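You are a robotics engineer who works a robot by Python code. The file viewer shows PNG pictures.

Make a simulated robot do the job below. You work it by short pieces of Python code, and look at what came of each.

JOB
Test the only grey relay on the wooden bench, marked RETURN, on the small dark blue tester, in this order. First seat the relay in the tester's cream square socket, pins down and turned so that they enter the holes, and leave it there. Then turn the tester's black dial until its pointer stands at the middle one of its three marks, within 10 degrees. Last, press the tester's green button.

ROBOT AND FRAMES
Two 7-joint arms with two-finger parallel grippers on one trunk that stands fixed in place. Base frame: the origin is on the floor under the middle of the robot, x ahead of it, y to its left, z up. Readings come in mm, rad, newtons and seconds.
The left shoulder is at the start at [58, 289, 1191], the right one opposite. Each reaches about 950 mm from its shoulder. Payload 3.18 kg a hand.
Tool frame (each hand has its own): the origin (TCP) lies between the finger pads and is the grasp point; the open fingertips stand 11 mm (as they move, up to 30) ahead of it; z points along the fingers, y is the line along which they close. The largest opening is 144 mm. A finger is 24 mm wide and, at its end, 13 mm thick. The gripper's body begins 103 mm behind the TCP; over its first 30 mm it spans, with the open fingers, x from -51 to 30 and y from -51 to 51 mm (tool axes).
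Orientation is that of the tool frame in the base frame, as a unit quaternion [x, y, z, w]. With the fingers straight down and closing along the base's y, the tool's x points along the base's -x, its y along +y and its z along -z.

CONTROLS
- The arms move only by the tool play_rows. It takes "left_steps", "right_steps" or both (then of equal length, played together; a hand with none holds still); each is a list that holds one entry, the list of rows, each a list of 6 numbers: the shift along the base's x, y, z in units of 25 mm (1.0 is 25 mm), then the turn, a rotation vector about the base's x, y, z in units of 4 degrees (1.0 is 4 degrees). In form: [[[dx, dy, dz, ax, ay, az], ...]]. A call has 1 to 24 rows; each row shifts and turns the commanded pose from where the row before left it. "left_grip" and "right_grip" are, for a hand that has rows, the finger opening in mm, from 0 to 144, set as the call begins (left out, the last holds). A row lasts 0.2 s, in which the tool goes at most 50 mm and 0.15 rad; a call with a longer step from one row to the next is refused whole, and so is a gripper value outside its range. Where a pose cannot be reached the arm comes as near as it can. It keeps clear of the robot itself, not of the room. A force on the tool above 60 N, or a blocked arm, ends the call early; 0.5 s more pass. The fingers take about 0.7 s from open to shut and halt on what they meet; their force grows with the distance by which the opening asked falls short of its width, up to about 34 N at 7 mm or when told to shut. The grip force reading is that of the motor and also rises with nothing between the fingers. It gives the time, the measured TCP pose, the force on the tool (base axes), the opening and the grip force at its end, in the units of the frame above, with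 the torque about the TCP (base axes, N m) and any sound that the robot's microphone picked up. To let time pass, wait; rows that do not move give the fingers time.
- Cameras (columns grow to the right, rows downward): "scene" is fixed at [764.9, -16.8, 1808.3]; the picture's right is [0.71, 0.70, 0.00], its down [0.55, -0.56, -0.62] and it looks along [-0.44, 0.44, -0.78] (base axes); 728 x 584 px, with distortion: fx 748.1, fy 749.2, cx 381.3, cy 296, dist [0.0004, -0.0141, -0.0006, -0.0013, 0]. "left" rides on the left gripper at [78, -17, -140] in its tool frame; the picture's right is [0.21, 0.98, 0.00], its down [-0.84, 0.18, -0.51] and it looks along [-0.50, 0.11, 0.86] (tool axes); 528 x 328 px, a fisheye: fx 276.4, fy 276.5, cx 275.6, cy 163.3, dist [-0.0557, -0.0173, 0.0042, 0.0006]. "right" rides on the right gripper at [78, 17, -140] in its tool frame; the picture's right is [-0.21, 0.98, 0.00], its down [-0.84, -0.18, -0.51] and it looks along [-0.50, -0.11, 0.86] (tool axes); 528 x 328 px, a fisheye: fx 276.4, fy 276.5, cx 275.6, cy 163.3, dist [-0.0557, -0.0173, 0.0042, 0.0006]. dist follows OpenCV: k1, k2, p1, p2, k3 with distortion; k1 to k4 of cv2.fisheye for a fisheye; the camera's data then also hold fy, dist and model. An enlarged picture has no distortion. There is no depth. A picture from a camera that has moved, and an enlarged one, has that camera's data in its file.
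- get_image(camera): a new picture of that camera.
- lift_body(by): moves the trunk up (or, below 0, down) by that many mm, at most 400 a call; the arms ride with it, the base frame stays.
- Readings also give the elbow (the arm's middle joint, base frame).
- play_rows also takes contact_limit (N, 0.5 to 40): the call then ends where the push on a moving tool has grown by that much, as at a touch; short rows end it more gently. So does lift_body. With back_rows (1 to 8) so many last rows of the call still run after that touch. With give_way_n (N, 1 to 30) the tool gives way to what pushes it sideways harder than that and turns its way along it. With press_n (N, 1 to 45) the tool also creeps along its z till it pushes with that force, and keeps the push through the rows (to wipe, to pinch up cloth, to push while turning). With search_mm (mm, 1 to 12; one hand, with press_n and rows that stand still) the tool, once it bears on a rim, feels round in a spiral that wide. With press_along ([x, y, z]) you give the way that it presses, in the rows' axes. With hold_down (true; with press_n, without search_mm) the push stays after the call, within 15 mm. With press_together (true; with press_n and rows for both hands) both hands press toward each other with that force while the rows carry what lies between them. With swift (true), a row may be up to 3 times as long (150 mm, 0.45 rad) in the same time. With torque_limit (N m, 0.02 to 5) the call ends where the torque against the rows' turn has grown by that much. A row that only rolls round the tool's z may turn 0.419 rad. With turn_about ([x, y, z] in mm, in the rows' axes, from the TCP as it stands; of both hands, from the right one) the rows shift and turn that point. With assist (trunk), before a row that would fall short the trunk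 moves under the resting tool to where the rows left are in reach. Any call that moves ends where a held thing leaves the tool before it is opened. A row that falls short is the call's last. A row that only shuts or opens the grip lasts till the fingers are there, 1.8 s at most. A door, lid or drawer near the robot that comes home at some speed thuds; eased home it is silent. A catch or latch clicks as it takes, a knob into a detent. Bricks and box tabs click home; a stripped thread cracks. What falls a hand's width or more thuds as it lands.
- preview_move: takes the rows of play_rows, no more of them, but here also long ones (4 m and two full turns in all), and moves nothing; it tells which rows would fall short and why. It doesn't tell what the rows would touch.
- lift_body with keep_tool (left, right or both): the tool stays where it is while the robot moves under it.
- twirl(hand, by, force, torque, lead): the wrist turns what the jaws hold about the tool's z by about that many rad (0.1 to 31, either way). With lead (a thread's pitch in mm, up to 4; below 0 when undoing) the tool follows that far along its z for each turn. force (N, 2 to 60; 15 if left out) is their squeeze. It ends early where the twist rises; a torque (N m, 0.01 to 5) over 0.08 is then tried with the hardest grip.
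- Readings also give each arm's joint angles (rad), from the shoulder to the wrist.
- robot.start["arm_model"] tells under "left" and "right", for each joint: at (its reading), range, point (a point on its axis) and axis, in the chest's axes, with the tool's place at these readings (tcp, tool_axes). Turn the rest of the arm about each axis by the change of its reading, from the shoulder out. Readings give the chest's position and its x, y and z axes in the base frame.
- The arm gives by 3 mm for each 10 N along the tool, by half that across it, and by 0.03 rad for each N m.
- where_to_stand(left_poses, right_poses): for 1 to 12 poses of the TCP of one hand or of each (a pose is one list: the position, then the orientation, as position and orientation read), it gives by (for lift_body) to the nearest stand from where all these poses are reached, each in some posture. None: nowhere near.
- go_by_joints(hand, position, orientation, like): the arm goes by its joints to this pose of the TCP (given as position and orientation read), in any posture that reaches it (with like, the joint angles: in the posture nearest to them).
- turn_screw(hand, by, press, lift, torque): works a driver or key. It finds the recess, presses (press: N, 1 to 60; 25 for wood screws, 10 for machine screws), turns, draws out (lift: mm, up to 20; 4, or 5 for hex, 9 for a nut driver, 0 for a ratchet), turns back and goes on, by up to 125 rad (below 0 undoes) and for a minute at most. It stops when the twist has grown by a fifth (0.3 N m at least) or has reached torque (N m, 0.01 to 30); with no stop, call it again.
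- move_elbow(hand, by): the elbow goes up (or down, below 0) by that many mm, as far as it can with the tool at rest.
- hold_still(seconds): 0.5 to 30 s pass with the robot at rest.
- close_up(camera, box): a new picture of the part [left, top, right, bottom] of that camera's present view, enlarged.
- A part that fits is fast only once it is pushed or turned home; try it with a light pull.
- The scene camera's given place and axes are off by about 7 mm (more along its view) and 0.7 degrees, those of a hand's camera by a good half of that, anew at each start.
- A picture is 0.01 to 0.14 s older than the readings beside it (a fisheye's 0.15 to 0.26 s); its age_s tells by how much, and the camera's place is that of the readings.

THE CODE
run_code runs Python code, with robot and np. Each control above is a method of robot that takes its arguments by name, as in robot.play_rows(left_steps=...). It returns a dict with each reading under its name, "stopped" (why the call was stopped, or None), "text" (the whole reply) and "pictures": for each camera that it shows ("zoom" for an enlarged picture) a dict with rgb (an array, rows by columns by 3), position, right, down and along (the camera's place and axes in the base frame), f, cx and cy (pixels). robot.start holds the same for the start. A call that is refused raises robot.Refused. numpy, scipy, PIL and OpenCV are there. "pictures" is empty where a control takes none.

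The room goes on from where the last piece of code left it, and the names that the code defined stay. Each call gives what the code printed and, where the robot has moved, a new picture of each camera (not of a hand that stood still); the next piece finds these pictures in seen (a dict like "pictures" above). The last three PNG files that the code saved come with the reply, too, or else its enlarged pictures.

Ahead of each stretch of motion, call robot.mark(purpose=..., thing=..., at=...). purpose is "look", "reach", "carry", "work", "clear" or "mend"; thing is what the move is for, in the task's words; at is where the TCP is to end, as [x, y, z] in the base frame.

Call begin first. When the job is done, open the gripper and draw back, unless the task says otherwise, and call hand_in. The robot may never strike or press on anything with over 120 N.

Request:
begin()

```text
The code runs in /workdir/runs/start0.
time_s: 0.0
left_position: [228.9, 254.9, 1329.2]
left_orientation: [-0.001, 1.0, -0.003, 0.0]
left_contact_force: [0.7, -0.3, 0.6]
left_ft_torque: [0.0, 0.01, 0.01]
left_gripper_width: 144.1
left_grasp_force: 0.0
left_joint angles: [2.494, 0.846, -1.237, 2.018, -1.717, 2.803, -2.805]
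left_elbow: [218.6, 541.9, 1399.9]
right_position: [416.2, 44.5, 1268.7]
right_orientation: [0.0, 1.0, 0.0, 0.0]
right_contact_force: [-0.1, 0.1, -0.5]
right_ft_torque: [0.0, -0.02, -0.02]
right_gripper_width: 143.8
right_grasp_force: 0.1
right_joint angles: [2.464, 0.023, -1.731, 1.328, -1.401, 2.053, -2.557]
right_elbow: [298.3, -266.4, 1464.6]
trunk travel left (down, up): [-272.0, 98.0]
chest position: [37.0, 0.3, 1191.7]
chest axes: [[0.9993, 0.0002, -0.0367], [-0.0002, 1.0, 0.0], [0.0367, 0.0, 0.9993]]
at 0 s; pictures: scene, right, left
```

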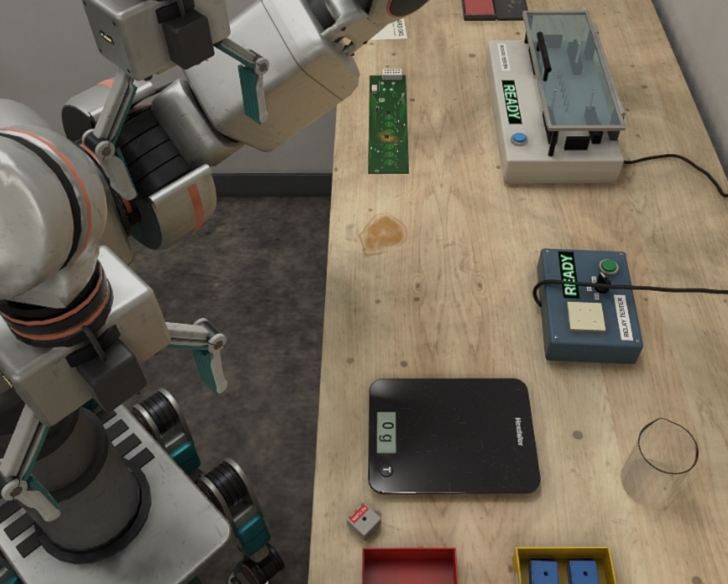

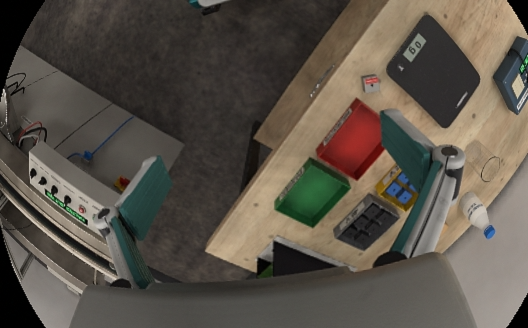

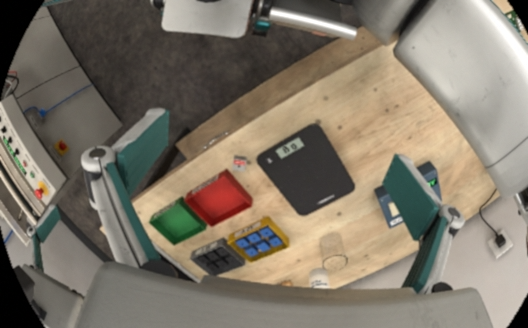

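```python
import json
from PIL import Image
print(robot.start.keys())
for k,v in robot.start['pictures'].items():
    print(k,{a:(b if a!='rgb' else b.shape) for a,b in v.items()})
print(robot.start['arm_model'])
z1=robot.close_up(camera='scene',box=[520,230,680,380])
z2=robot.close_up(camera='scene',box=[325,480,405,560])
for z in (z1,z2):
    print(z['text'])
    print({a:(b if a!='rgb' else b.shape) for a,b in z['pictures']['zoom'].items()})
```

```text
dict_keys(['stopped', 'text', 'time_s', 'left_position', 'left_orientation', 'left_contact_force', 'left_ft_torque', 'left_gripper_width', 'left_grasp_force', 'left_joint angles', 'left_elbow', 'right_position', 'right_orientation', 'right_contact_force', 'right_ft_torque', 'right_gripper_width', 'right_grasp_force', 'right_joint angles', 'right_elbow', 'trunk travel left (down, up)', 'chest position', 'chest axes', 'pictures', 'arm_model'])
scene {'position': array([ 764.9,  -16.8, 1808.3]), 'right': array([0.711 , 0.7032, 0.    ]), 'down': array([ 0.5491, -0.5552, -0.6247]), 'along': array([-0.4392,  0.4442, -0.7809]), 'f': 748.1, 'cx': 381.3, 'cy': 296.0, 'fy': 749.2, 'dist': array([ 0.0004, -0.0141, -0.0006, -0.0013,  0.    ]), 'model': 'radial', 'age_s': 0.018, 'rgb': (584, 728, 3)}
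right {'position': array([ 338.6,   61.9, 1408.4]), 'right': array([2.084e-01, 9.781e-01, 1.000e-04]), 'down': array([ 0.8423, -0.1795,  0.5083]), 'along': array([ 0.4972, -0.106 , -0.8612]), 'f': 276.4, 'cx': 275.6, 'cy': 163.3, 'fy': 276.5, 'dist': array([-0.0557, -0.0173,  0.0042,  0.0006]), 'model': 'fisheye', 'age_s': 0.166, 'rgb': (328, 528, 3)}
left {'position': array([ 149.1,  239.4, 1468.4]), 'right': array([-0.208 ,  0.9781, -0.0036]), 'down': array([0.8438, 0.1813, 0.5051]), 'along': array([ 0.4947,  0.1021, -0.863 ]), 'f': 276.4, 'cx': 275.6, 'cy': 163.3, 'fy': 276.5, 'dist': array([-0.0557, -0.0173,  0.0042,  0.0006]), 'model': 'fisheye', 'age_s': 0.203, 'rgb': (328, 528, 3)}
{'left': {'at': [2.49425, 0.84718, -1.23761, 2.01743, -1.71723, 2.80352, -2.80474], 'range': [[-1.15192, 2.96706], [-0.40143, 2.56563], [-2.56563, 2.56563], [0.03491, 2.51327], [-2.86234, 2.86234], [-2.86234, 2.86234], [-3.00197, 3.00197]], 'point': [[20.0, 215.6, 0.0], [20.0, 288.6, 0.0], [63.6, 370.4, 57.7], [170.5, 541.8, 216.1], [181.6, 459.0, 290.6], [176.5, 256.2, 395.6], [178.5, 256.0, 340.6]], 'axis': [[0.0, -1.0, 0.0], [-0.7977, 0.0, 0.6031], [-0.3992, -0.7495, -0.5281], [0.9016, -0.2165, -0.3744], [0.0224, 0.888, -0.4594], [0.2673, 0.8191, 0.5075], [-0.0356, 0.003, 0.9994]], 'slides': [False, False, False, False, False, False, False], 'tcp': [185.4, 255.4, 144.8], 'tool_axes': [[-0.9994, -0.0012, -0.0356], [-0.0011, 1.0, -0.003], [0.0356, -0.003, -0.9994]]}, 'right': {'at': [2.46406, 0.02321, -1.73102, 1.32767, -1.40132, 2.05251, -2.55621], 'range': [[-1.15192, 2.96706], [-0.40143, 2.56563], [-2.56563, 2.56563], [0.03491, 2.51327], [-2.86234, 2.86234], [-2.86234, 2.86234], [-3.00197, 3.00197]], 'point': [[20.0, -215.6, 0.0], [20.0, -288.6, 0.0], [88.5, -291.1, 85.1], [252.5, -266.2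, 280.9], [301.2, -171.9, 316.8], [366.4, 45.7, 341.4], [368.4, 45.7, 286.5]], 'axis': [[0.0, -1.0, 0.0], [0.7791, 0.0, -0.6269], [0.6267, -0.0232, 0.7789], [-0.7668, 0.1595, 0.6218], [0.2855, 0.9523, 0.1079], [-0.4599, 0.7217, -0.5173], [0.0366, 0.0001, -0.9993]], 'slides': [False, False, False, False, False, False, False], 'tcp': [375.6, 45.7, 90.6], 'tool_axes': [[-0.9993, -0.0002, -0.0366], [-0.0002, 1.0, 0.0001], [0.0366, 0.0001, -0.9993]]}}
3.87 times; it has an f, cx and cy of its own
{'position': array([ 764.9,  -16.8, 1808.3]), 'right': array([0.711 , 0.7032, 0.    ]), 'down': array([ 0.5491, -0.5552, -0.6247]), 'along': array([-0.4392,  0.4442, -0.7809]), 'f': 2898.4, 'cx': -484.8, 'cy': 255.1, 'age_s': 0.018, 'rgb': (581, 728, 3)}
7.26 times; it has an f, cx and cy of its own
{'position': array([ 764.9,  -16.8, 1808.3]), 'right': array([0.711 , 0.7032, 0.    ]), 'down': array([ 0.5491, -0.5552, -0.6247]), 'along': array([-0.4392,  0.4442, -0.7809]), 'f': 5428.8, 'cx': 481.3, 'cy': -1333.7, 'age_s': 0.018, 'rgb': (581, 728, 3)}
at 0 s; pictures: 002_zoom.png, 003_zoom.png
```

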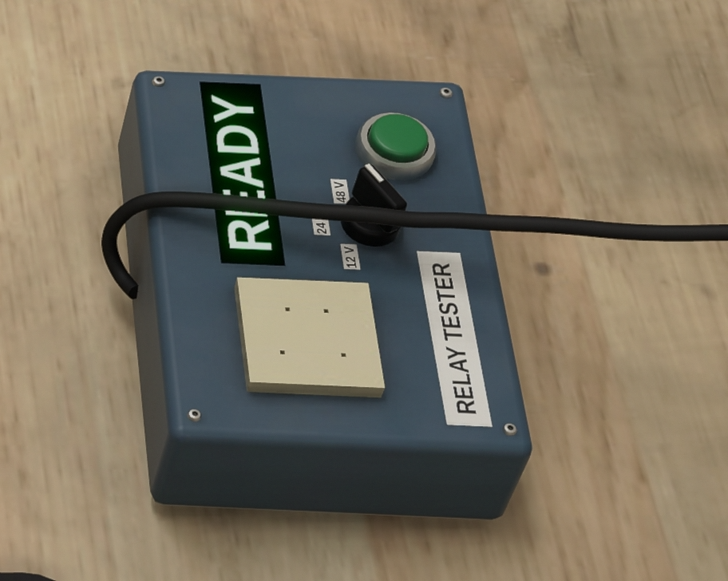

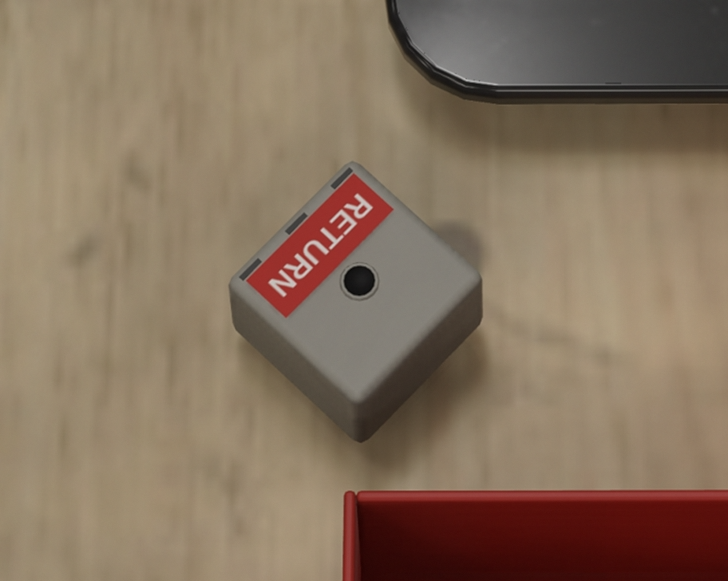

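```python
import cv2
from scipy.spatial.transform import Rotation as Rot
S0=robot.start['pictures']
def ray(p,u,v):
    if 'model' in p and p['model']=='fisheye':
        K=np.array([[p['f'],0,p['cx']],[0,p['fy'],p['cy']],[0,0,1]])
        x,y=cv2.fisheye.undistortPoints(np.array([[[u,v]]],float),K,np.array(p['dist'],float))[0,0]
    elif 'dist' in p:
        K=np.array([[p['f'],0,p['cx']],[0,p['fy'],p['cy']],[0,0,1]])
        x,y=cv2.undistortPoints(np.array([[[u,v]]],float),K,np.array(p['dist'],float))[0,0]
    else:
        x,y=(u-p['cx'])/p['f'],(v-p['cy'])/p['f']
    d=x*np.array(p['right'])+y*np.array(p['down'])+np.array(p['along'])
    return np.array(p['position'],float),d/np.linalg.norm(d)
def onz(p,u,v,z):
    o,d=ray(p,u,v); return o+d*(z-o[2])/d[2]
def tri(obs):
    A=np.zeros((3,3));b=np.zeros(3);rs=[]
    for p,u,v in obs:
        o,d=ray(p,u,v);M=np.eye(3)-np.outer(d,d);A+=M;b+=M@o;rs.append((o,M))
    X=np.linalg.solve(A,b)
    return X,[round(float(np.linalg.norm(M@(X-o))),1) for o,M in rs]
def proj(p,X):
    X=np.array(X,float)-p['position']
    c=np.array([X@p['right'],X@p['down'],X@p['along']])
    if 'model' in p and p['model']=='fisheye':
        K=np.array([[p['f'],0,p['cx']],[0,p['fy'],p['cy']],[0,0,1]])
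        return cv2.fisheye.projectPoints(c.reshape(1,1,3),np.zeros(3),np.zeros(3),K,np.array(p['dist'],float))[0].ravel()
    elif 'dist' in p:
        K=np.array([[p['f'],0,p['cx']],[0,p['fy'],p['cy']],[0,0,1]])
        return cv2.projectPoints(c.reshape(1,1,3),np.zeros(3),np.zeros(3),K,np.array(p['dist'],float))[0].ravel()
    return np.array([p['cx']+p['f']*c[0]/c[2],p['cy']+p['f']*c[1]/c[2]])
def zoom(cam,box):
    return robot.close_up(camera=cam,box=[int(b) for b in box])['pictures']['zoom']
np.set_printoptions(precision=3,suppress=True,linewidth=150)
Zt=z1['pictures']['zoom'];Zr=z2['pictures']['zoom']
Zr_r=zoom('right',[345,63,400,105])
Zr_l=zoom('left',[213,142,268,184])
Zt_r=zoom('right',[460,25,527,125])
```

```text
at 0 s; pictures: 004_zoom.png, 005_zoom.png, 006_zoom.png
```

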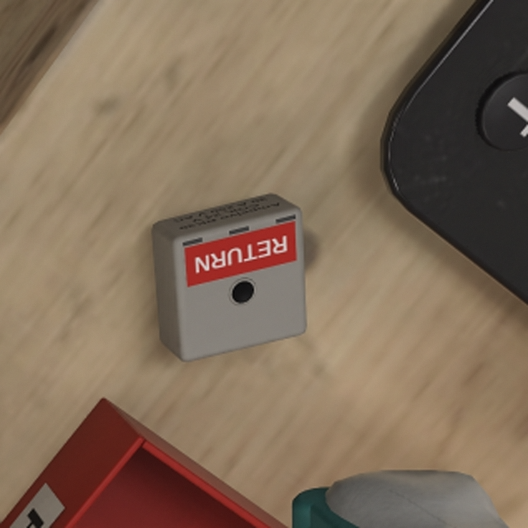

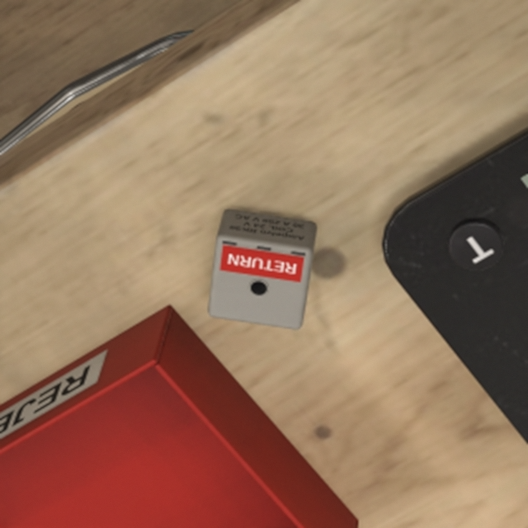

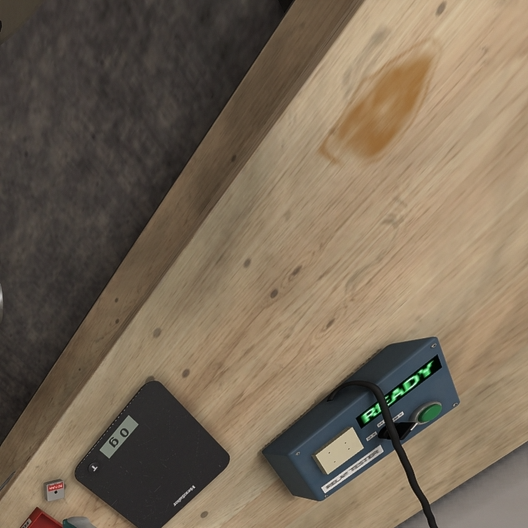

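```python
print(tri([(Zr,359,281),(Zr_r,242,292),(Zr_l,259,288)]))
print(tri([(Zr,359,281),(Zr_r,242,292)]))
print(tri([(Zr_l,259,288),(Zr_r,242,292)]))
print({a:(b if a!='rgb' else b.shape) for a,b in Zt_r.items()})
X,e=tri([(Zt,310,332),(Zt_r,339,450)]);print(X,e)
print(proj(S0['right'],X),proj(S0['left'],X))
Zt_r2=zoom('right',[508,50,527,85])
Zt_l=zoom('left',[372,155,447,232])
Zt2=zoom('scene',[555,250,635,340])
```

```text
(array([494.602, 223.277, 911.237]), [4.0, 4.0, 0.1])
(array([494.598, 223.36 , 911.079]), [4.0, 4.0])
(array([497.667, 222.236, 904.371]), [1.3, 1.3])
{'position': array([ 338.6,   61.9, 1408.4]), 'right': array([0.208, 0.978, 0.   ]), 'down': array([ 0.842, -0.179,  0.508]), 'along': array([ 0.497, -0.106, -0.861]), 'f': 267.7, 'cx': -46.4, 'cy': 574.0, 'age_s': 0.166, 'rgb': (528, 528, 3)}
[514.257 663.407 934.191] [1.7, 1.7]
[518.46   85.133] [400.435 205.513]
at 0 s; pictures: 007_zoom.png, 008_zoom.png, 009_zoom.png
```

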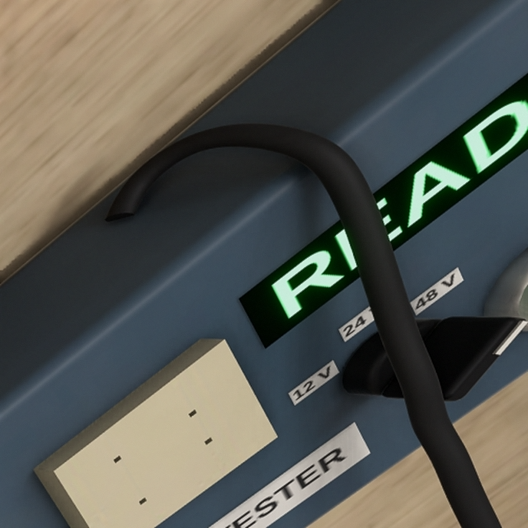

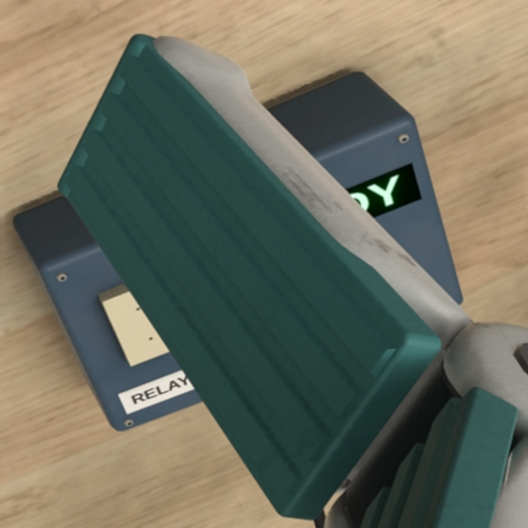

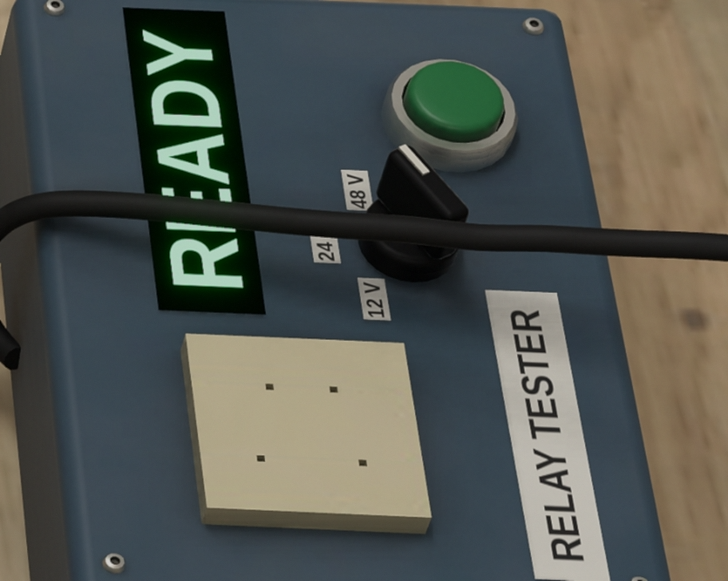

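```python
pairs={'hNL':((269.5,386.5),(193,413)),'hNR':((333.5,389.5),(208.5,441)),'hWL':((261,458.5),(117.5,458.5)),'hWR':((362.5,463),(143,501.5)),
'cFL':((186,334),(224,339)),'cFR':((404,343),(277,436)),'cNL':((206,508),(53,472)),'ptr':((405,146),(527,321)),'ptr2':((424,172),(497,353)),
'12V':((374,299),(314,382)),'lab':((557,293),(370,453))}
for k,(a,b) in pairs.items():
    print(k,*tri([(Zt2,*a),(Zt_r2,*b)]))
print('screws', tri([(Zt,194.5,413.5),(Zt_l,62.5,277.5)]), tri([(Zt,510.5,428),(Zt_l,129,423)]), tri([(Zt,158.5,80),(Zt_l,404,139)]))
for p in [(353,161),(483,280),(358,404),(229,283)]:
    print(onz(Zr,*p,908))
for p in [(222,238),(311,249),(302,329),(208,316)]:
    print(onz(Zr_l,*p,905))
# bench knot
print(tri([(Zr_l,212,118),(Zr_r,105,105)]),tri([(Zr_l,212,118),(Zr_r,105,105),(Zr,80,255)]))
print(tri([(Zr_l,328,262),(Zr,457,247)]))
```

```text
hNL [503.045 663.539 937.824] [1.9, 1.9]
hNR [513.931 672.864 938.112] [1.8, 1.8]
hWL [513.66  645.12  937.991] [1.9, 1.9]
hWR [530.813 659.377 938.99 ] [1.8, 1.8]
cFL [480.32  663.336 936.908] [1.9, 1.9]
cFR [517.381 696.117 937.307] [1.8, 1.8]
cNL [513.401 624.132 939.081] [2.1, 2.1]
ptr [489.271 730.723 955.352] [1.3, 1.3]
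ptr2 [497.316 726.166 956.235] [1.5, 1.5]
12V [503.2   707.27  931.195] [1.6, 1.6]
lab [532.518 738.271 931.751] [1.6, 1.6]
screws (array([506.109, 599.068, 937.885]), [1.7, 1.7]) (array([592.364, 675.81 , 937.353]), [1.6, 1.6]) (array([395.884, 725.45 , 935.017]), [1.9, 1.9])
[476.905 242.755 908.   ]
[508.054 243.427 908.   ]
[508.276 213.14  908.   ]
[477.454 212.415 908.   ]
[482.016 208.378 905.   ]
[479.991 237.658 905.   ]
[511.458 239.543 905.   ]
[512.999 207.798 905.   ]
(array([450.728, 196.906, 880.453]), [1.2, 1.2]) (array([448.621, 198.475, 886.771]), [0.4, 3.9, 4.3])
(array([494.432, 246.933, 889.056]), [3.1, 3.1])
at 0 s; pictures: none, as the robot has not moved
```

```python
def dens(P,n=40):
    P=np.array(P,float);return np.vstack([np.linspace(P[i],P[i+1],n,endpoint=False) for i in range(len(P)-1)])
ca=[(30,207),(80,203),(150,208),(250,217),(350,227),(400,232),(450,236),(500,237),(550,239),(600,241)]
cb=dens([(250,136),(300,146),(335,168),(360,215),(385,290),(410,360),(428,420),(450,470),(480,525)],20)
for a in ca:
    best=[]
    o1,d1=ray(Zt2,*a)
    for b in cb:
        o2,d2=ray(Zt_r2,*b);n=np.cross(d1,d2);n/=np.linalg.norm(n);best.append((o2-o1)@n)
    o1_,d1_=ray(Zt2,374,299);o2,d2=ray(Zt_r2,314,382);n=np.cross(d1_,d2);n/=np.linalg.norm(n);ref=(o2-o1_)@n
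    i=np.argmin(np.abs(np.array(best)-ref))
    print(a,cb[i],tri([(Zt2,*a),(Zt_r2,*cb[i])]))
for k,p,z in [('12',(374,299),931),('24',(324,241),931),('48',(356,190),931),('dialbase',(410,240),935),('button',(453,98),941),('finback',(465,208),956),('finfront',(404,147),956)]:
    print(k,onz(Zt2,*p,z))
p0=np.array(robot.start['left_position'])
for ang in (41,131,-49,-139):
    rows=[list((np.array([496,223,897])-p0)/25)+[0,0,0],[0,0,4,0,0,0],[0.8,437/25,0,0,0,ang/4],[0,0,-2,0,0,0]]
    print(ang,robot.preview_move(left_steps=[rows])['text'])
```

```text
(30, 207) [412.7 369. ] (array([ 469.335,  591.795, 1034.748]), [1.7, 1.7])
(80, 203) [360. 215.] (array([445.892, 664.389, 954.107]), [1.7, 1.7])
(150, 208) [362.5 222.5] (array([452.27 , 687.817, 937.77 ]), [1.7, 1.7])
(250, 217) [336.25 170.35] (array([448.234, 756.299, 872.198]), [1.6, 1.6])
(350, 227) [417.2 384. ] (array([498.212, 691.102, 967.18 ]), [1.6, 1.6])
(400, 232) [436.8 440. ] (array([511.83 , 684.595, 982.668]), [1.7, 1.7])
(450, 236) [321.  159.2] (array([460.888, 863.213, 782.873]), [1.7, 1.7])
(500, 237) [451.5  472.75] (array([526.486, 704.537, 976.201]), [1.7, 1.7])
(550, 239) [457.5  483.75] (array([533.156, 716.795, 970.6  ]), [1.6, 1.6])
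(600, 241) [414.5 375. ] (array([521.008, 791.762, 894.376]), [1.7, 1.7])
12 [502.031 709.292 931.   ]
24 [483.662 715.636 931.   ]
48 [480.001 733.964 931.   ]
dialbase [499.059 726.681 935.   ]
button [483.197 765.459 941.   ]
finback [508.994 725.648 956.   ]
finfront [488.535 731.247 956.   ]
41 every row is in reach
131 every row is in reach
-49 left hand would fall short: row 3, 4 (row 3: joint 7 at its end (1 is at the shoulder); short by 315.0 mm and 0.628 rad; another posture of the arm reaches the last pose; with assist the robot looks for a place from which the rows are in reach)
-139 left hand would fall short: row 3, 4 (row 3: joint 7 at its end (1 is at the shoulder); short by 372.0 mm and 2.059 rad; another posture of the arm reaches the last pose; with assist the robot looks for a place from which the rows are in reach)
at 0 s; pictures: scene
```

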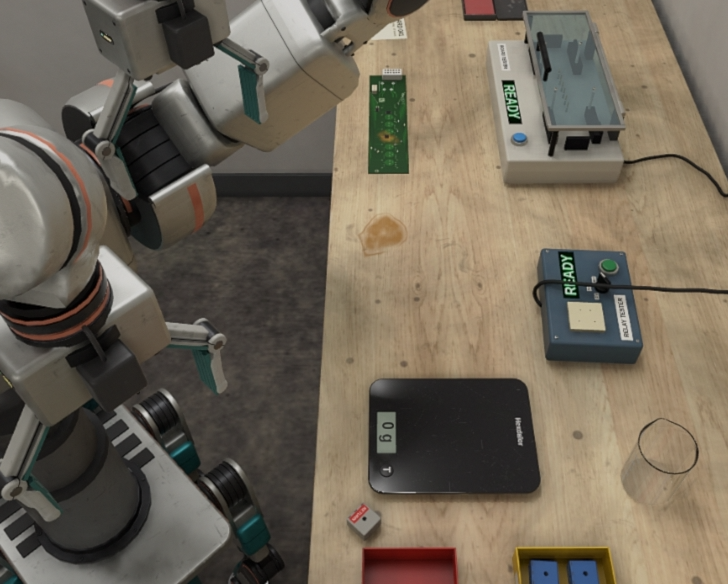

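```python
R0=Rot.from_quat([0,1,0,0])
def yawR(a): return Rot.from_euler('z',a,degrees=True)*R0
last=robot.start
def pose(r=None):
    r=r or last
    return np.array(r['left_position'],float),Rot.from_quat(r['left_orientation'])
def show(r):
    p,R=pose(r)
    print('t',r['time_s'],'stopped',r['stopped'],'pos',p,'ypr',(R*R0.inv()).as_euler('ZYX',degrees=True),'F',r['left_contact_force'],'T',r['left_ft_torque'],'w',r['left_gripper_width'],'g',r['left_grasp_force'])
    print('  q',r['left_joint angles'],'elbow',r['left_elbow'],{k:v for k,v in r.items() if 'sound' in k or 'heard' in k})
def bez(P,t):
    P=[np.array(p,float) for p in P]
    while len(P)>1: P=[a*(1-t)+b*t for a,b in zip(P[:-1],P[1:])]
    return P[0]
def ease(n,ramp=3):
    w=np.array([min(1,(i+0.7)/ramp,(n-i-0.3)/ramp) for i in range(n)]);return np.r_[0,np.cumsum(w)/w.sum()]
def mkrows(ctrl,Rt=None,n=None,rv=None,vmax=40,wmax=7.5,start=None):
    p,R=start or pose()
    ts=np.linspace(0,1,400);C=np.array([bez([p]+list(ctrl),t) for t in ts]);s=np.r_[0,np.cumsum(np.linalg.norm(np.diff(C,axis=0),axis=1))]
    if rv is None: rv=np.zeros(3) if Rt is None else np.degrees((Rt*R.inv()).as_rotvec())
    rv=np.array(rv,float)
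    if n is None:
        n=2
        while np.diff(ease(n)).max()*s[-1]>vmax or np.diff(ease(n)).max()*np.linalg.norm(rv)>wmax: n+=1
    e=ease(n)
    pts=np.array([[np.interp(x*s[-1],s,C[:,k]) for k in range(3)] for x in e])
    return [[float(x) for x in np.r_[(pts[i+1]-pts[i])/25,rv*(e[i+1]-e[i])/4]] for i in range(n)]
def play(rows,**kw):
    global last
    last=robot.play_rows(left_steps=[rows],**kw);show(last);return last
rows=mkrows([[265,248,1060],[340,236,968]],yawR(0))
print(len(rows),robot.preview_move(left_steps=[rows])['text'])
for a in (-90,0,90,180,270):
    r2=[list((np.array([340,236,968])-p0)/25)+[0,0,0],[156/25,-13/25,0,0,0,a/4],[0,0,-71/25,0,0,0],[0,0,4,0,0,0],[0.8,437/25,0,0,0,(131-a)/4],[0,0,-2,0,0,0]]
    print(a,robot.preview_move(left_steps=[r2])['text'])
```

```text
13 left hand would fall short: row 8, 9, 10 (row 8: joint 4 at its end (1 is at the shoulder); short by 19.0 mm and 0.0 rad; another posture of the arm reaches the last pose; with assist the robot looks for a place from which the rows are in reach)
-90 left hand would fall short: row 2, 3, 4, 5 (row 2: joint 7 at its end (1 is at the shoulder); short by 80.0 mm and 0.82 rad; another posture of the arm reaches the last pose; with assist the robot looks for a place from which the rows are in reach)
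0 every row is in reach
90 every row is in reach
180 every row is in reach
270 every row is in reach
at 0 s; pictures: scene
```

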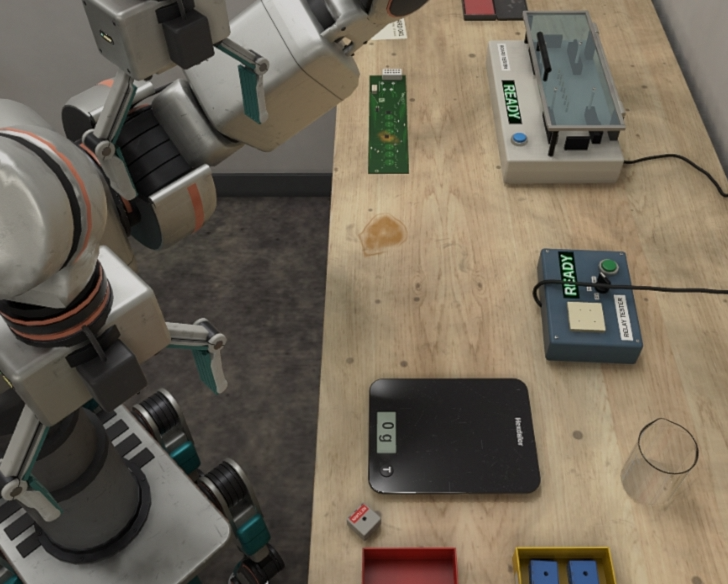

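```python
rows=mkrows([[330,245,1170],[352,236,958]],yawR(0))
pv=robot.preview_move(left_steps=[rows])['text'];print(len(rows),pv)
if 'every row is in reach' in pv:
    robot.mark(purpose='reach',thing='grey relay marked RETURN',at=[496,223,897])
    play(rows,left_grip=70)
    L1=robot.get_image(camera='left')['pictures']['left']
    u,v=proj(L1,[496,223,895]);print(u,v)
    Zr1=zoom('left',[u-35,v-30,u+35,v+30])
    u,v=proj(L1,[500,700,940]);print(u,v)
    Zt1=zoom('left',[min(u-40,480),v-40,min(u+40,527),min(v+40,327)])
```

```text
13 every row is in reach
t 3.1 stopped None pos [351.3 236.9 959.6] ypr [0.115 0.114 0.229] F [-0.9, -0.6, -0.1] T [-0.01, 0.01, 0.02] w 70.4 g 0.1
  q [1.728, 0.953, -1.634, 2.443, -2.096, 1.878, -2.253] elbow [293.0, 569.5, 1218.5] {}
235.17954981232992 242.73531764541778
507.98596879067884 271.5006952534446
at 3 s; pictures: scene, left, 025_zoom.png, 026_zoom.png
```

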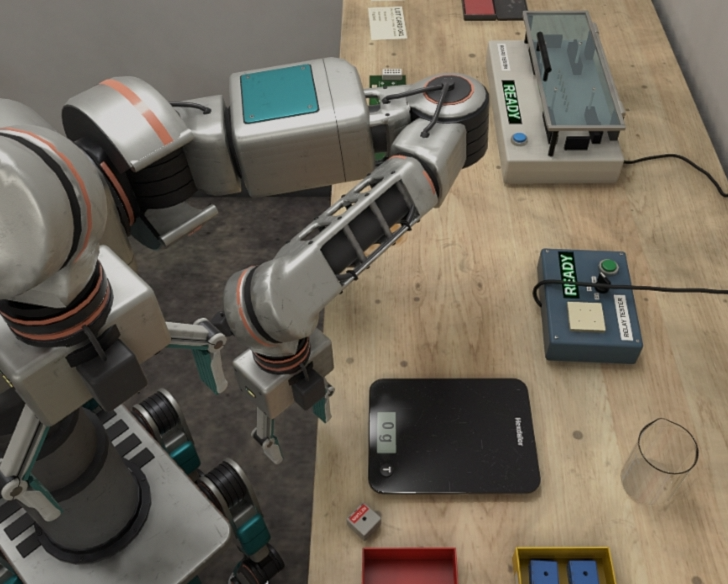

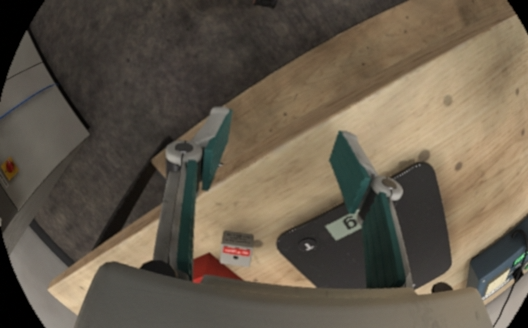

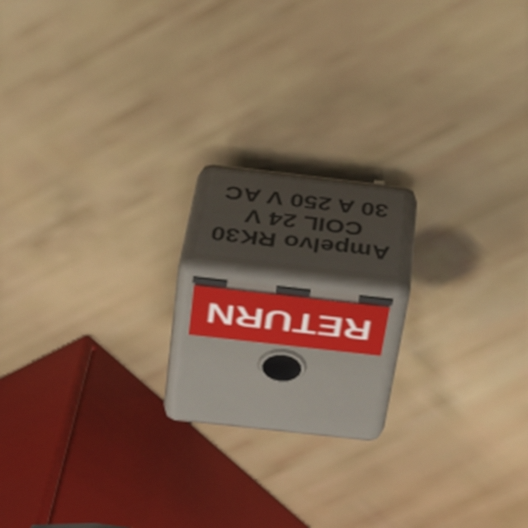

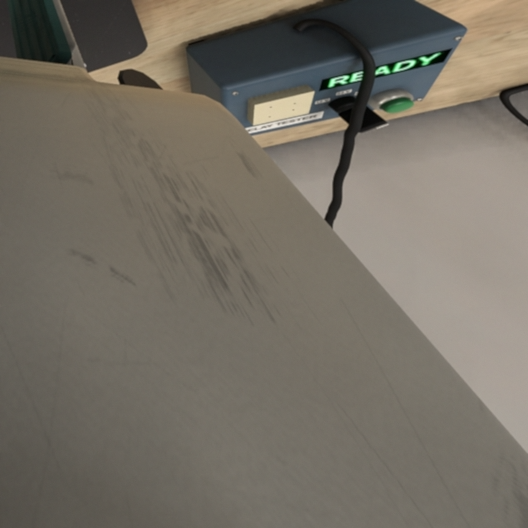

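```python
Zr2=zoom('left',[215,220,260,262])
im=Zr2['rgb'].astype(float)
for i in range(3): im+=zoom('left',[215,220,260,262])['rgb']
im/=4
g=(np.clip(im/160,0,1)**0.7*255).astype(np.uint8)
Image.fromarray(g).resize((1056,1056),Image.BICUBIC).save('a.png')
Zt1b=zoom('left',[488,250,520,284])
Image.fromarray(Zt1b['rgb']).resize((1056,1056),Image.BICUBIC).save('b.png')
print(tri([(Zr1,281,367),(Zr_l,259,288)]),tri([(Zr1,281,367),(Zr_l,259,288),(Zr_r,242,292)]),tri([(Zr1,281,367),(Zr_l,259,288),(Zr_r,242,292),(Zr,359,281)]))
print(tri([(Zr1,441,255),(Zr_l,328,262)]))
```

```text
(array([486.609, 224.537, 923.878]), [1.0, 1.0]) (array([494.604, 222.606, 913.75 ]), [4.1, 1.5, 4.1]) (array([494.662, 223.582, 914.081]), [3.2, 1.6, 5.1, 3.0])
(array([485.527, 245.134, 901.236]), [1.2, 1.2])
at 3 s; pictures: a.png, b.png
```

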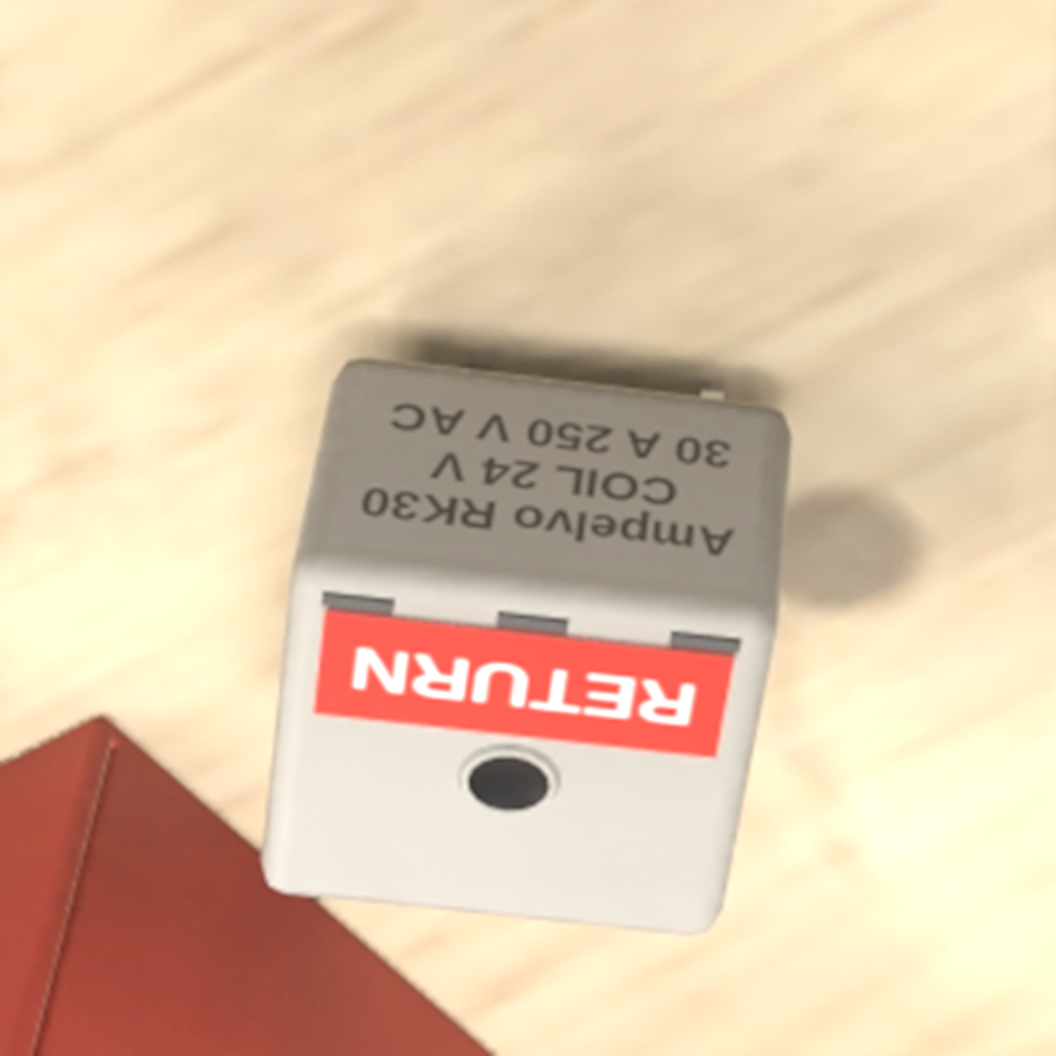

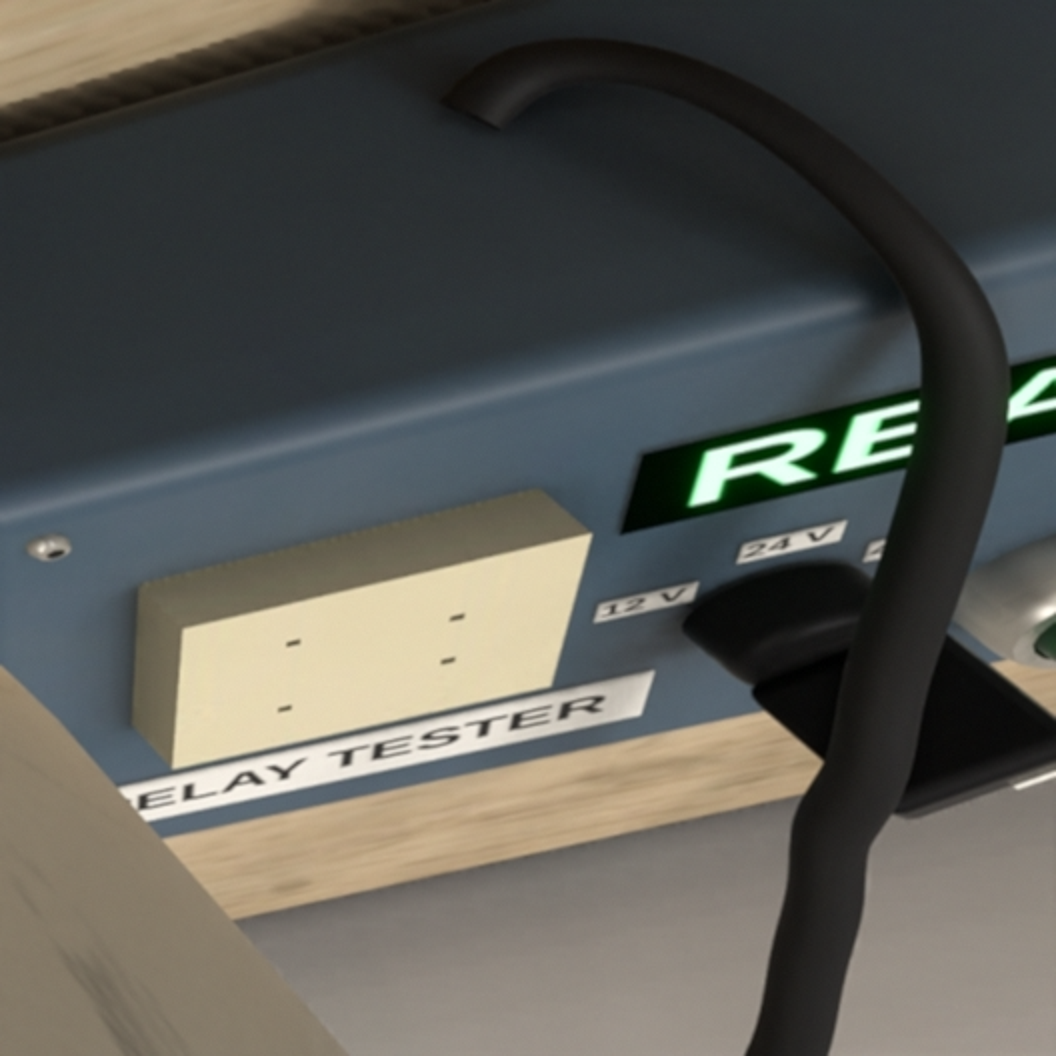

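```python
from scipy.optimize import least_squares
def h(u,v): return ((u+.5)/2-.5,(v+.5)/2-.5)
OBS={
'dot':[('s',0,Zr,359,281),('r',0,Zr_r,242,292),('l',0,Zr_l,259,288),('l',1,Zr1,281,367)],
'hNL':[('s',0,Zt2,269.5,386.5),('r',0,Zt_r2,193,413),('l',1,Zt1b,*h(457,617))],
'hNR':[('s',0,Zt2,333.5,389.5),('r',0,Zt_r2,208.5,441),('l',1,Zt1b,*h(448,660))],
'hWL':[('s',0,Zt2,261,458.5),('r',0,Zt_r2,117.5,458.5),('l',1,Zt1b,*h(293,642)),('l',0,Zt_l,137,308)],
'hWR':[('s',0,Zt2,362.5,463),('r',0,Zt_r2,143,501.5),('l',1,Zt1b,*h(284,708)),('l',0,Zt_l,151,338)],
'scr1':[('s',0,Zt,194.5,413.5),('l',0,Zt_l,62.5,277.5),('l',1,Zt1b,*h(54,552))],
'scr2':[('s',0,Zt,510.5,428),('l',0,Zt_l,129,423)],
'scr3':[('s',0,Zt,158.5,80),('l',0,Zt_l,404,139)],
'knot':[('l',1,Zr1,441,255),('l',0,Zr_l,328,262),('s',0,Zr,457,247)],
'bintop':[('s',0,Zr,349,494),('r',0,Zr_r,142,440),('l',0,Zr_l,160,362)],
'binbot':[('l',1,Zr1,90,337),('r',0,Zr_r,104,399),('l',0,Zr_l,170,307)],
'12V':[('s',0,Zt2,374,299),('r',0,Zt_r2,314,382),('l',1,Zt1b,*h(646,603))],
}
def corr(p,c,d=None):
    A=np.array([p['right'],p['down'],p['along']],float).T
    pos=np.array(p['position'],float)+A@c[:3]
    A2=A@Rot.from_rotvec(c[3:]).as_matrix()
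    if d is not None:
        pos=pos+d[:3];A2=Rot.from_rotvec(d[3:]).as_matrix()@A2
    q=dict(p);q.update(position=pos,right=A2[:,0],down=A2[:,1],along=A2[:,2]);return q
def BA(OBS,same=(('hNL','hNR','hWL','hWR'),('scr1','scr2','scr3'),('knot','binbot')),extra=None):
    names=list(OBS);X0=np.array([tri([o[2:] for o in OBS[n]])[0] for n in names])
    views=sorted({(o[0],o[1]) for n in names for o in OBS[n] if o[0]!='s'})
    def unpack(x):
        C={'s':x[0:6],'r':x[6:12],'l':x[12:18]};D={v:x[18+6*i:24+6*i] for i,v in enumerate(views)}
        return C,D,dict(zip(names,x[18+6*len(views):].reshape(-1,3)))
    def res(x):
        C,D,X=unpack(x);r=[]
        r+=list(C['s']/np.array([4,4,7,.007,.007,.007]))
        for k in 'rl': r+=list(C[k]/np.array([2.3,2.3,3.5,.0042,.0042,.0042]))
        for v in views: r+=list(D[v]/np.array([.3,.3,.3,.0012,.0012,.0012]))
        for n in names:
            for k,i,p,u,v in OBS[n]:
                r+=list((proj(corr(p,C[k],D.get((k,i))),X[n])-[u,v])/(4 if n in('knot','bintop','binbot') else 1.2))
        for s in same:
            for a in s[1:]: r.append((X[a][2]-X[s[0]][2])/(1 if a=='binbot' else .1))
        if extra: r+=list(extra(C,D,X))
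        return np.array(r)
    s=least_squares(res,np.r_[np.zeros(18+6*len(views)),X0.ravel()],x_scale='jac')
    sd=np.sqrt(np.diag(np.linalg.inv(s.jac.T@s.jac)))
    C,D,X=unpack(s.x);Cs,_,Xs=unpack(sd)
    print('cost',2*s.cost,'n',len(s.fun)-len(s.x))
    for k in C: print(k,C[k][:3],np.degrees(C[k][3:]),'+-',Cs[k][:3],np.degrees(Cs[k][3:]))
    for n in names: print(n,X[n],Xs[n])
    return C,D,X
C,D,X=BA(OBS)
zs=corr(Zr,C['s'])
for p in [(353,161),(483,280),(358,404),(229,283)]: print(onz(zs,*p,X['dot'][2]-1))
for p in [(354,174),(393,210),(286,318),(246,280)]: print('label',onz(zs,*p,X['dot'][2]))
for p in [(388,10),(425,65),(480,88)]: print('scale',onz(zs,*p,X['knot'][2]+15))
```

```text
cost 20.116653834206584 n 44
s [-0.956 -0.746  6.454] [ 0.119 -0.544 -0.226] +- [3.313 3.226 2.885] [0.188 0.199 0.203]
r [ 3.252 -1.419 -1.698] [0.149 0.181 0.099] +- [1.728 1.901 2.668] [0.201 0.185 0.164]
l [-4.001  0.898 -0.22 ] [-0.033  0.104  0.219] +- [1.769 1.904 2.493] [0.124 0.118 0.163]
dot [488.479 221.42  923.96 ] [2.231 1.794 2.752]
hNL [495.145 644.68  957.986] [2.497 2.137 2.688]
hNR [505.615 654.013 957.985] [2.518 2.16  2.69 ]
hWL [505.499 627.036 957.982] [2.478 2.098 2.687]
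hWR [521.989 641.773 957.997] [2.513 2.133 2.689]
scr1 [498.133 585.571 953.426] [2.426 2.059 2.671]
scr2 [582.054 660.235 953.428] [2.611 2.225 2.673]
scr3 [390.081 706.348 953.428] [2.574 2.207 2.674]
knot [488.577 243.024 900.269] [2.321 1.877 2.904]
bintop [516.308 193.06  934.214] [2.309 1.889 3.071]
binbot [516.317 192.803 900.354] [2.513 1.883 2.981]
12V [495.212 686.347 952.268] [2.563 2.257 2.745]
[472.283 235.654 922.96 ]
[502.825 236.543 922.96 ]
[503.293 206.905 922.96 ]
[473.071 205.961 922.96 ]
label [474.402 233.88  923.96 ]
label [483.663 234.118 923.96 ]
label [484.543 208.317 923.96 ]
label [475.032 208.089 923.96 ]
scale [454.093 261.459 915.269]
scale [465.979 258.88  915.269]
scale [475.744 262.666 915.269]
at 3 s; pictures: none, as the robot has not moved
```

```python
robot.mark(purpose='reach',thing='grey relay marked RETURN',at=[488,221,937])
play(mkrows([[430,224,972],[488,221.3,966]],yawR(1.3)),left_grip=42)
L2=robot.get_image(camera='left')['pictures']['left']
u,v=proj(corr(L2,C['l']),[488,221,915]);print(u,v)
Zr3=zoom('left',[u-60,v-55,u+60,v+55])
print(proj(corr(Zr3,C['l']),X['dot']))
Zs3=zoom('scene',[315,470,415,560])
Zr3r=zoom('right',[335,50,410,115])
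```

```text
t 4.8 stopped None pos [488.5 220.6 965.1] ypr [ 1.146 -0.001  0.115] F [1.4, -0.3, -0.2] T [-0.01, -0.01, 0.0] w 42.4 g 0.0
  q [1.724, 0.777, -1.651, 1.981, -2.087, 1.871, -2.517] elbow [336.5, 520.5, 1227.2] {}
282.47524290518544 126.91309311046199
[266.365 302.844]
at 5 s; pictures: scene, left, 035_zoom.png, 036_zoom.png, 037_zoom.png
```

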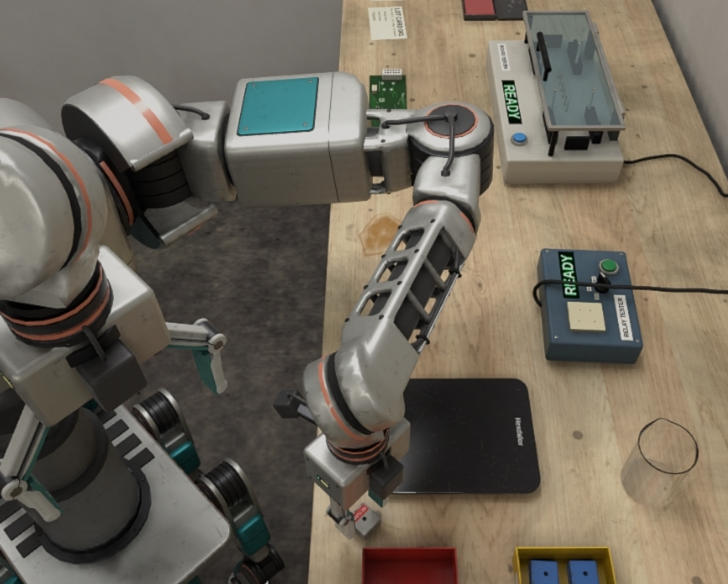

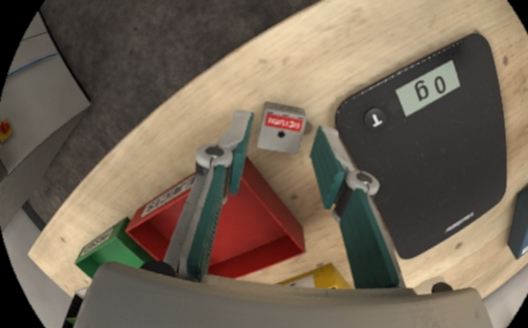

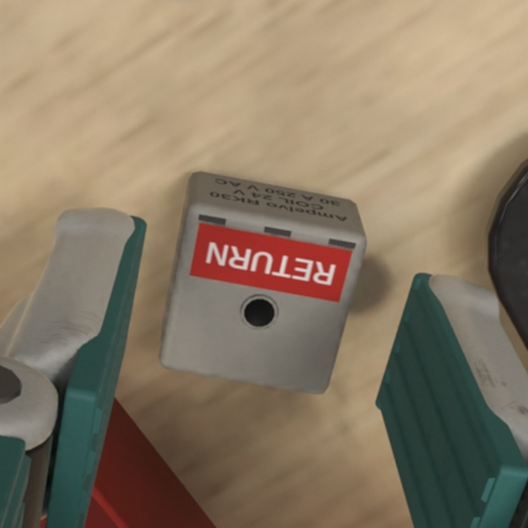

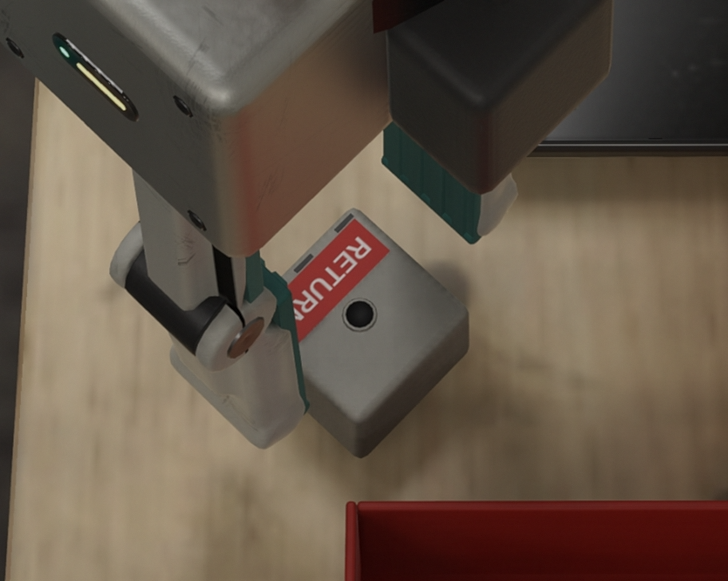

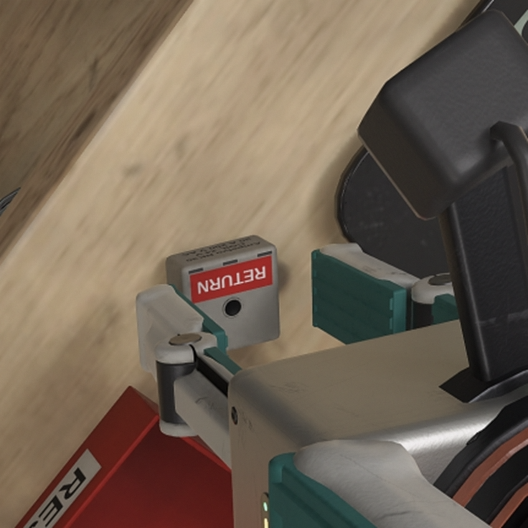

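```python
P2,Rr2=pose()
OBS['dot'].append(('l',2,Zr3,259.3,312))
OBS['lb1']=[('s',0,Zr,354,174),('l',2,Zr3,353,250),('l',1,Zr2,*h(740,655)),('r',0,Zr_r,296,223)]
OBS['lb2']=[('s',0,Zr,393,210),('l',2,Zr3,339,302),('l',1,Zr2,*h(716,757)),('r',0,Zr_r,297,261)]
OBS['lb3']=[('s',0,Zr,286,318),('l',2,Zr3,190,274.5),('l',1,Zr2,*h(314,712)),('r',0,Zr_r,188,286)]
OBS['lb4']=[('s',0,Zr,246,280),('l',2,Zr3,199,223),('l',1,Zr2,*h(325,609)),('r',0,Zr_r,184,247)]
OBS['fa']=[('l',2,Zr3,416,274),('r',0,Zr3r,312,251),('s',0,Zs3,384,164)]
OBS['fb']=[('l',2,Zr3,376,405),('r',0,Zr3r,313,325),('s',0,Zs3,473,244)]
def extra(C,D,X):
    a=Rr2.inv().apply(X['fa']-P2);b=Rr2.inv().apply(X['fb']-P2)
    return [(a[0]+b[0])/2/.4,(a[1]-21.4)/.5,(b[1]-21.4)/.5,(a[2]-b[2])/.2]
SAME=[('hNL','hNR','hWL','hWR'),('scr1','scr2','scr3'),('knot','binbot'),('lb1','lb2','lb3','lb4')]
C,D,X=BA(OBS,SAME,extra)
print('tips',Rr2.inv().apply(X['fa']-P2),Rr2.inv().apply(X['fb']-P2))
zt=X['lb1'][2]
z3=corr(Zr3,C['l'],D[('l',2)]);zz=corr(Zr2,C['l'],D[('l',1)]);zs=corr(Zr,C['s'])
print('other tip',Rr2.inv().apply(onz(z3,147,220,X['fa'][2])-P2))
for p in [(182,220),(163,350),(200,376),(300,392),(366,250),(335,370)]: print(p,onz(z3,*p,zt-1))
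print('yaw',np.degrees(np.arctan2(*(X['lb2']-X['lb3'])[[1,0]]))-90,np.degrees(np.arctan2(*(X['lb1']-X['lb4'])[[1,0]]))-90)
def onplane(p,u,v,pt,n):
    o,d=ray(p,u,v);return o+d*((np.array(pt)-o)@n)/(d@n)
print('bottom edge',onplane(zz,*h(560,380),X['dot']-[15,0,0],np.array([1,0,0])),onplane(z3,272,184,X['dot']-[15,0,0],np.array([1,0,0])))
print('pin tip',onplane(zz,*h(712,388),X['dot']-[11.7,0,0],np.array([1,0,0])))
```

```text
cost 52.997418022875316 n 79
s [ 1.367 -0.702  2.548] [-0.039 -0.585 -0.179] +- [3.171 3.048 2.486] [0.173 0.184 0.149]
r [ 1.915 -0.19  -1.295] [0.039 0.09  0.204] +- [1.124 1.699 2.408] [0.182 0.165 0.143]
l [-5.021  0.822  1.713] [-0.16   0.021  0.362] +- [0.614 1.333 1.992] [0.107 0.097 0.137]
dot [491.669 219.896 921.957] [0.434 0.392 2.483]
hNL [498.971 643.958 956.769] [1.053 1.085 2.57 ]
hNR [509.488 653.302 956.768] [1.074 1.103 2.572]
hWL [509.329 626.293 956.763] [1.02  1.033 2.569]
hWR [525.895 641.043 956.784] [1.055 1.06  2.571]
scr1 [501.86  584.791 952.169] [0.969 0.976 2.555]
scr2 [586.16  659.503 952.173] [1.176 1.128 2.557]
scr3 [393.796 705.611 952.171] [1.205 1.228 2.558]
knot [491.853 241.587 898.212] [0.702 0.591 2.623]
bintop [519.563 191.528 932.064] [0.682 0.681 2.824]
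binbot [519.556 190.975 898.332] [1.105 0.641 2.712]
12V [499.112 685.606 951.067] [1.133 1.249 2.622]
lb1 [477.34  232.804 921.704] [0.427 0.389 2.472]
lb2 [486.864 232.914 921.733] [0.428 0.389 2.472]
lb3 [487.574 206.807 921.736] [0.434 0.399 2.474]
lb4 [478.063 206.465 921.712] [0.433 0.4   2.473]
fa [475.971 241.85  930.823] [0.407 0.361 2.466]
fb [500.05  242.391 930.996] [0.409 0.361 2.463]
tips [12.103 21.428 34.32 ] [-11.982  21.487  34.147]
other tip [ 12.685 -22.584  34.232]
(182, 220) [478.763 203.613 920.704]
(163, 350) [503.17  205.141 920.704]
(200, 376) [506.829 212.622 920.704]
(300, 392) [506.067 230.988 920.704]
(366, 250) [477.127 235.026 920.704]
(335, 370) [500.341 235.989 920.704]
yaw 1.5570661542438842 1.5713979567282053
bottom edge [476.669 218.967 900.63 ] [476.669 219.359 897.807]
pin tip [479.969 229.652 896.117]
at 5 s; pictures: none, as the robot has not moved
```

```python
robot.mark(purpose='reach',thing='grey relay marked RETURN',at=[491.7,220.4,938.7])
play(mkrows([[491.7,220.4,957],[491.7,220.4,938.7]],yawR(1.55),n=5),contact_limit=8)
play([[0,0,0,0,0,0]],left_grip=20)
L3=robot.get_image(camera='left')['pictures']['left']
P3,Rr3=pose()
u,v=proj(corr(L3,C['l']),[491.7,220,915]);print(u,v)
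BOXH=[u-60,v-55,u+60,v+55]
Zr4=zoom('left',BOXH)
print(proj(corr(Zr4,C['l']),X['dot']))
```

```text
t 6.7 stopped None pos [490.9 220.  939.1] ypr [ 1.604  0.119 -0.342] F [-0.6, 0.5, -0.2] T [0.0, 0.0, 0.01] w 42.4 g 0.0
  q [1.677, 0.777, -1.665, 1.97, -2.11, 1.822, -2.496] elbow [337.4, 519.8, 1206.3] {}
t 7.4 stopped None pos [490.9 220.  938.9] ypr [ 1.604  0.119 -0.342] F [0.3, -0.1, -0.2] T [-0.02, 0.02, 0.0] w 31.1 g 33.1
  q [1.676, 0.777, -1.665, 1.97, -2.11, 1.822, -2.496] elbow [337.4, 519.8, 1206.3] {}
282.8169461494485 140.53989098749503
[265.05  293.039]
at 7 s; pictures: scene, left, 042_zoom.png
```

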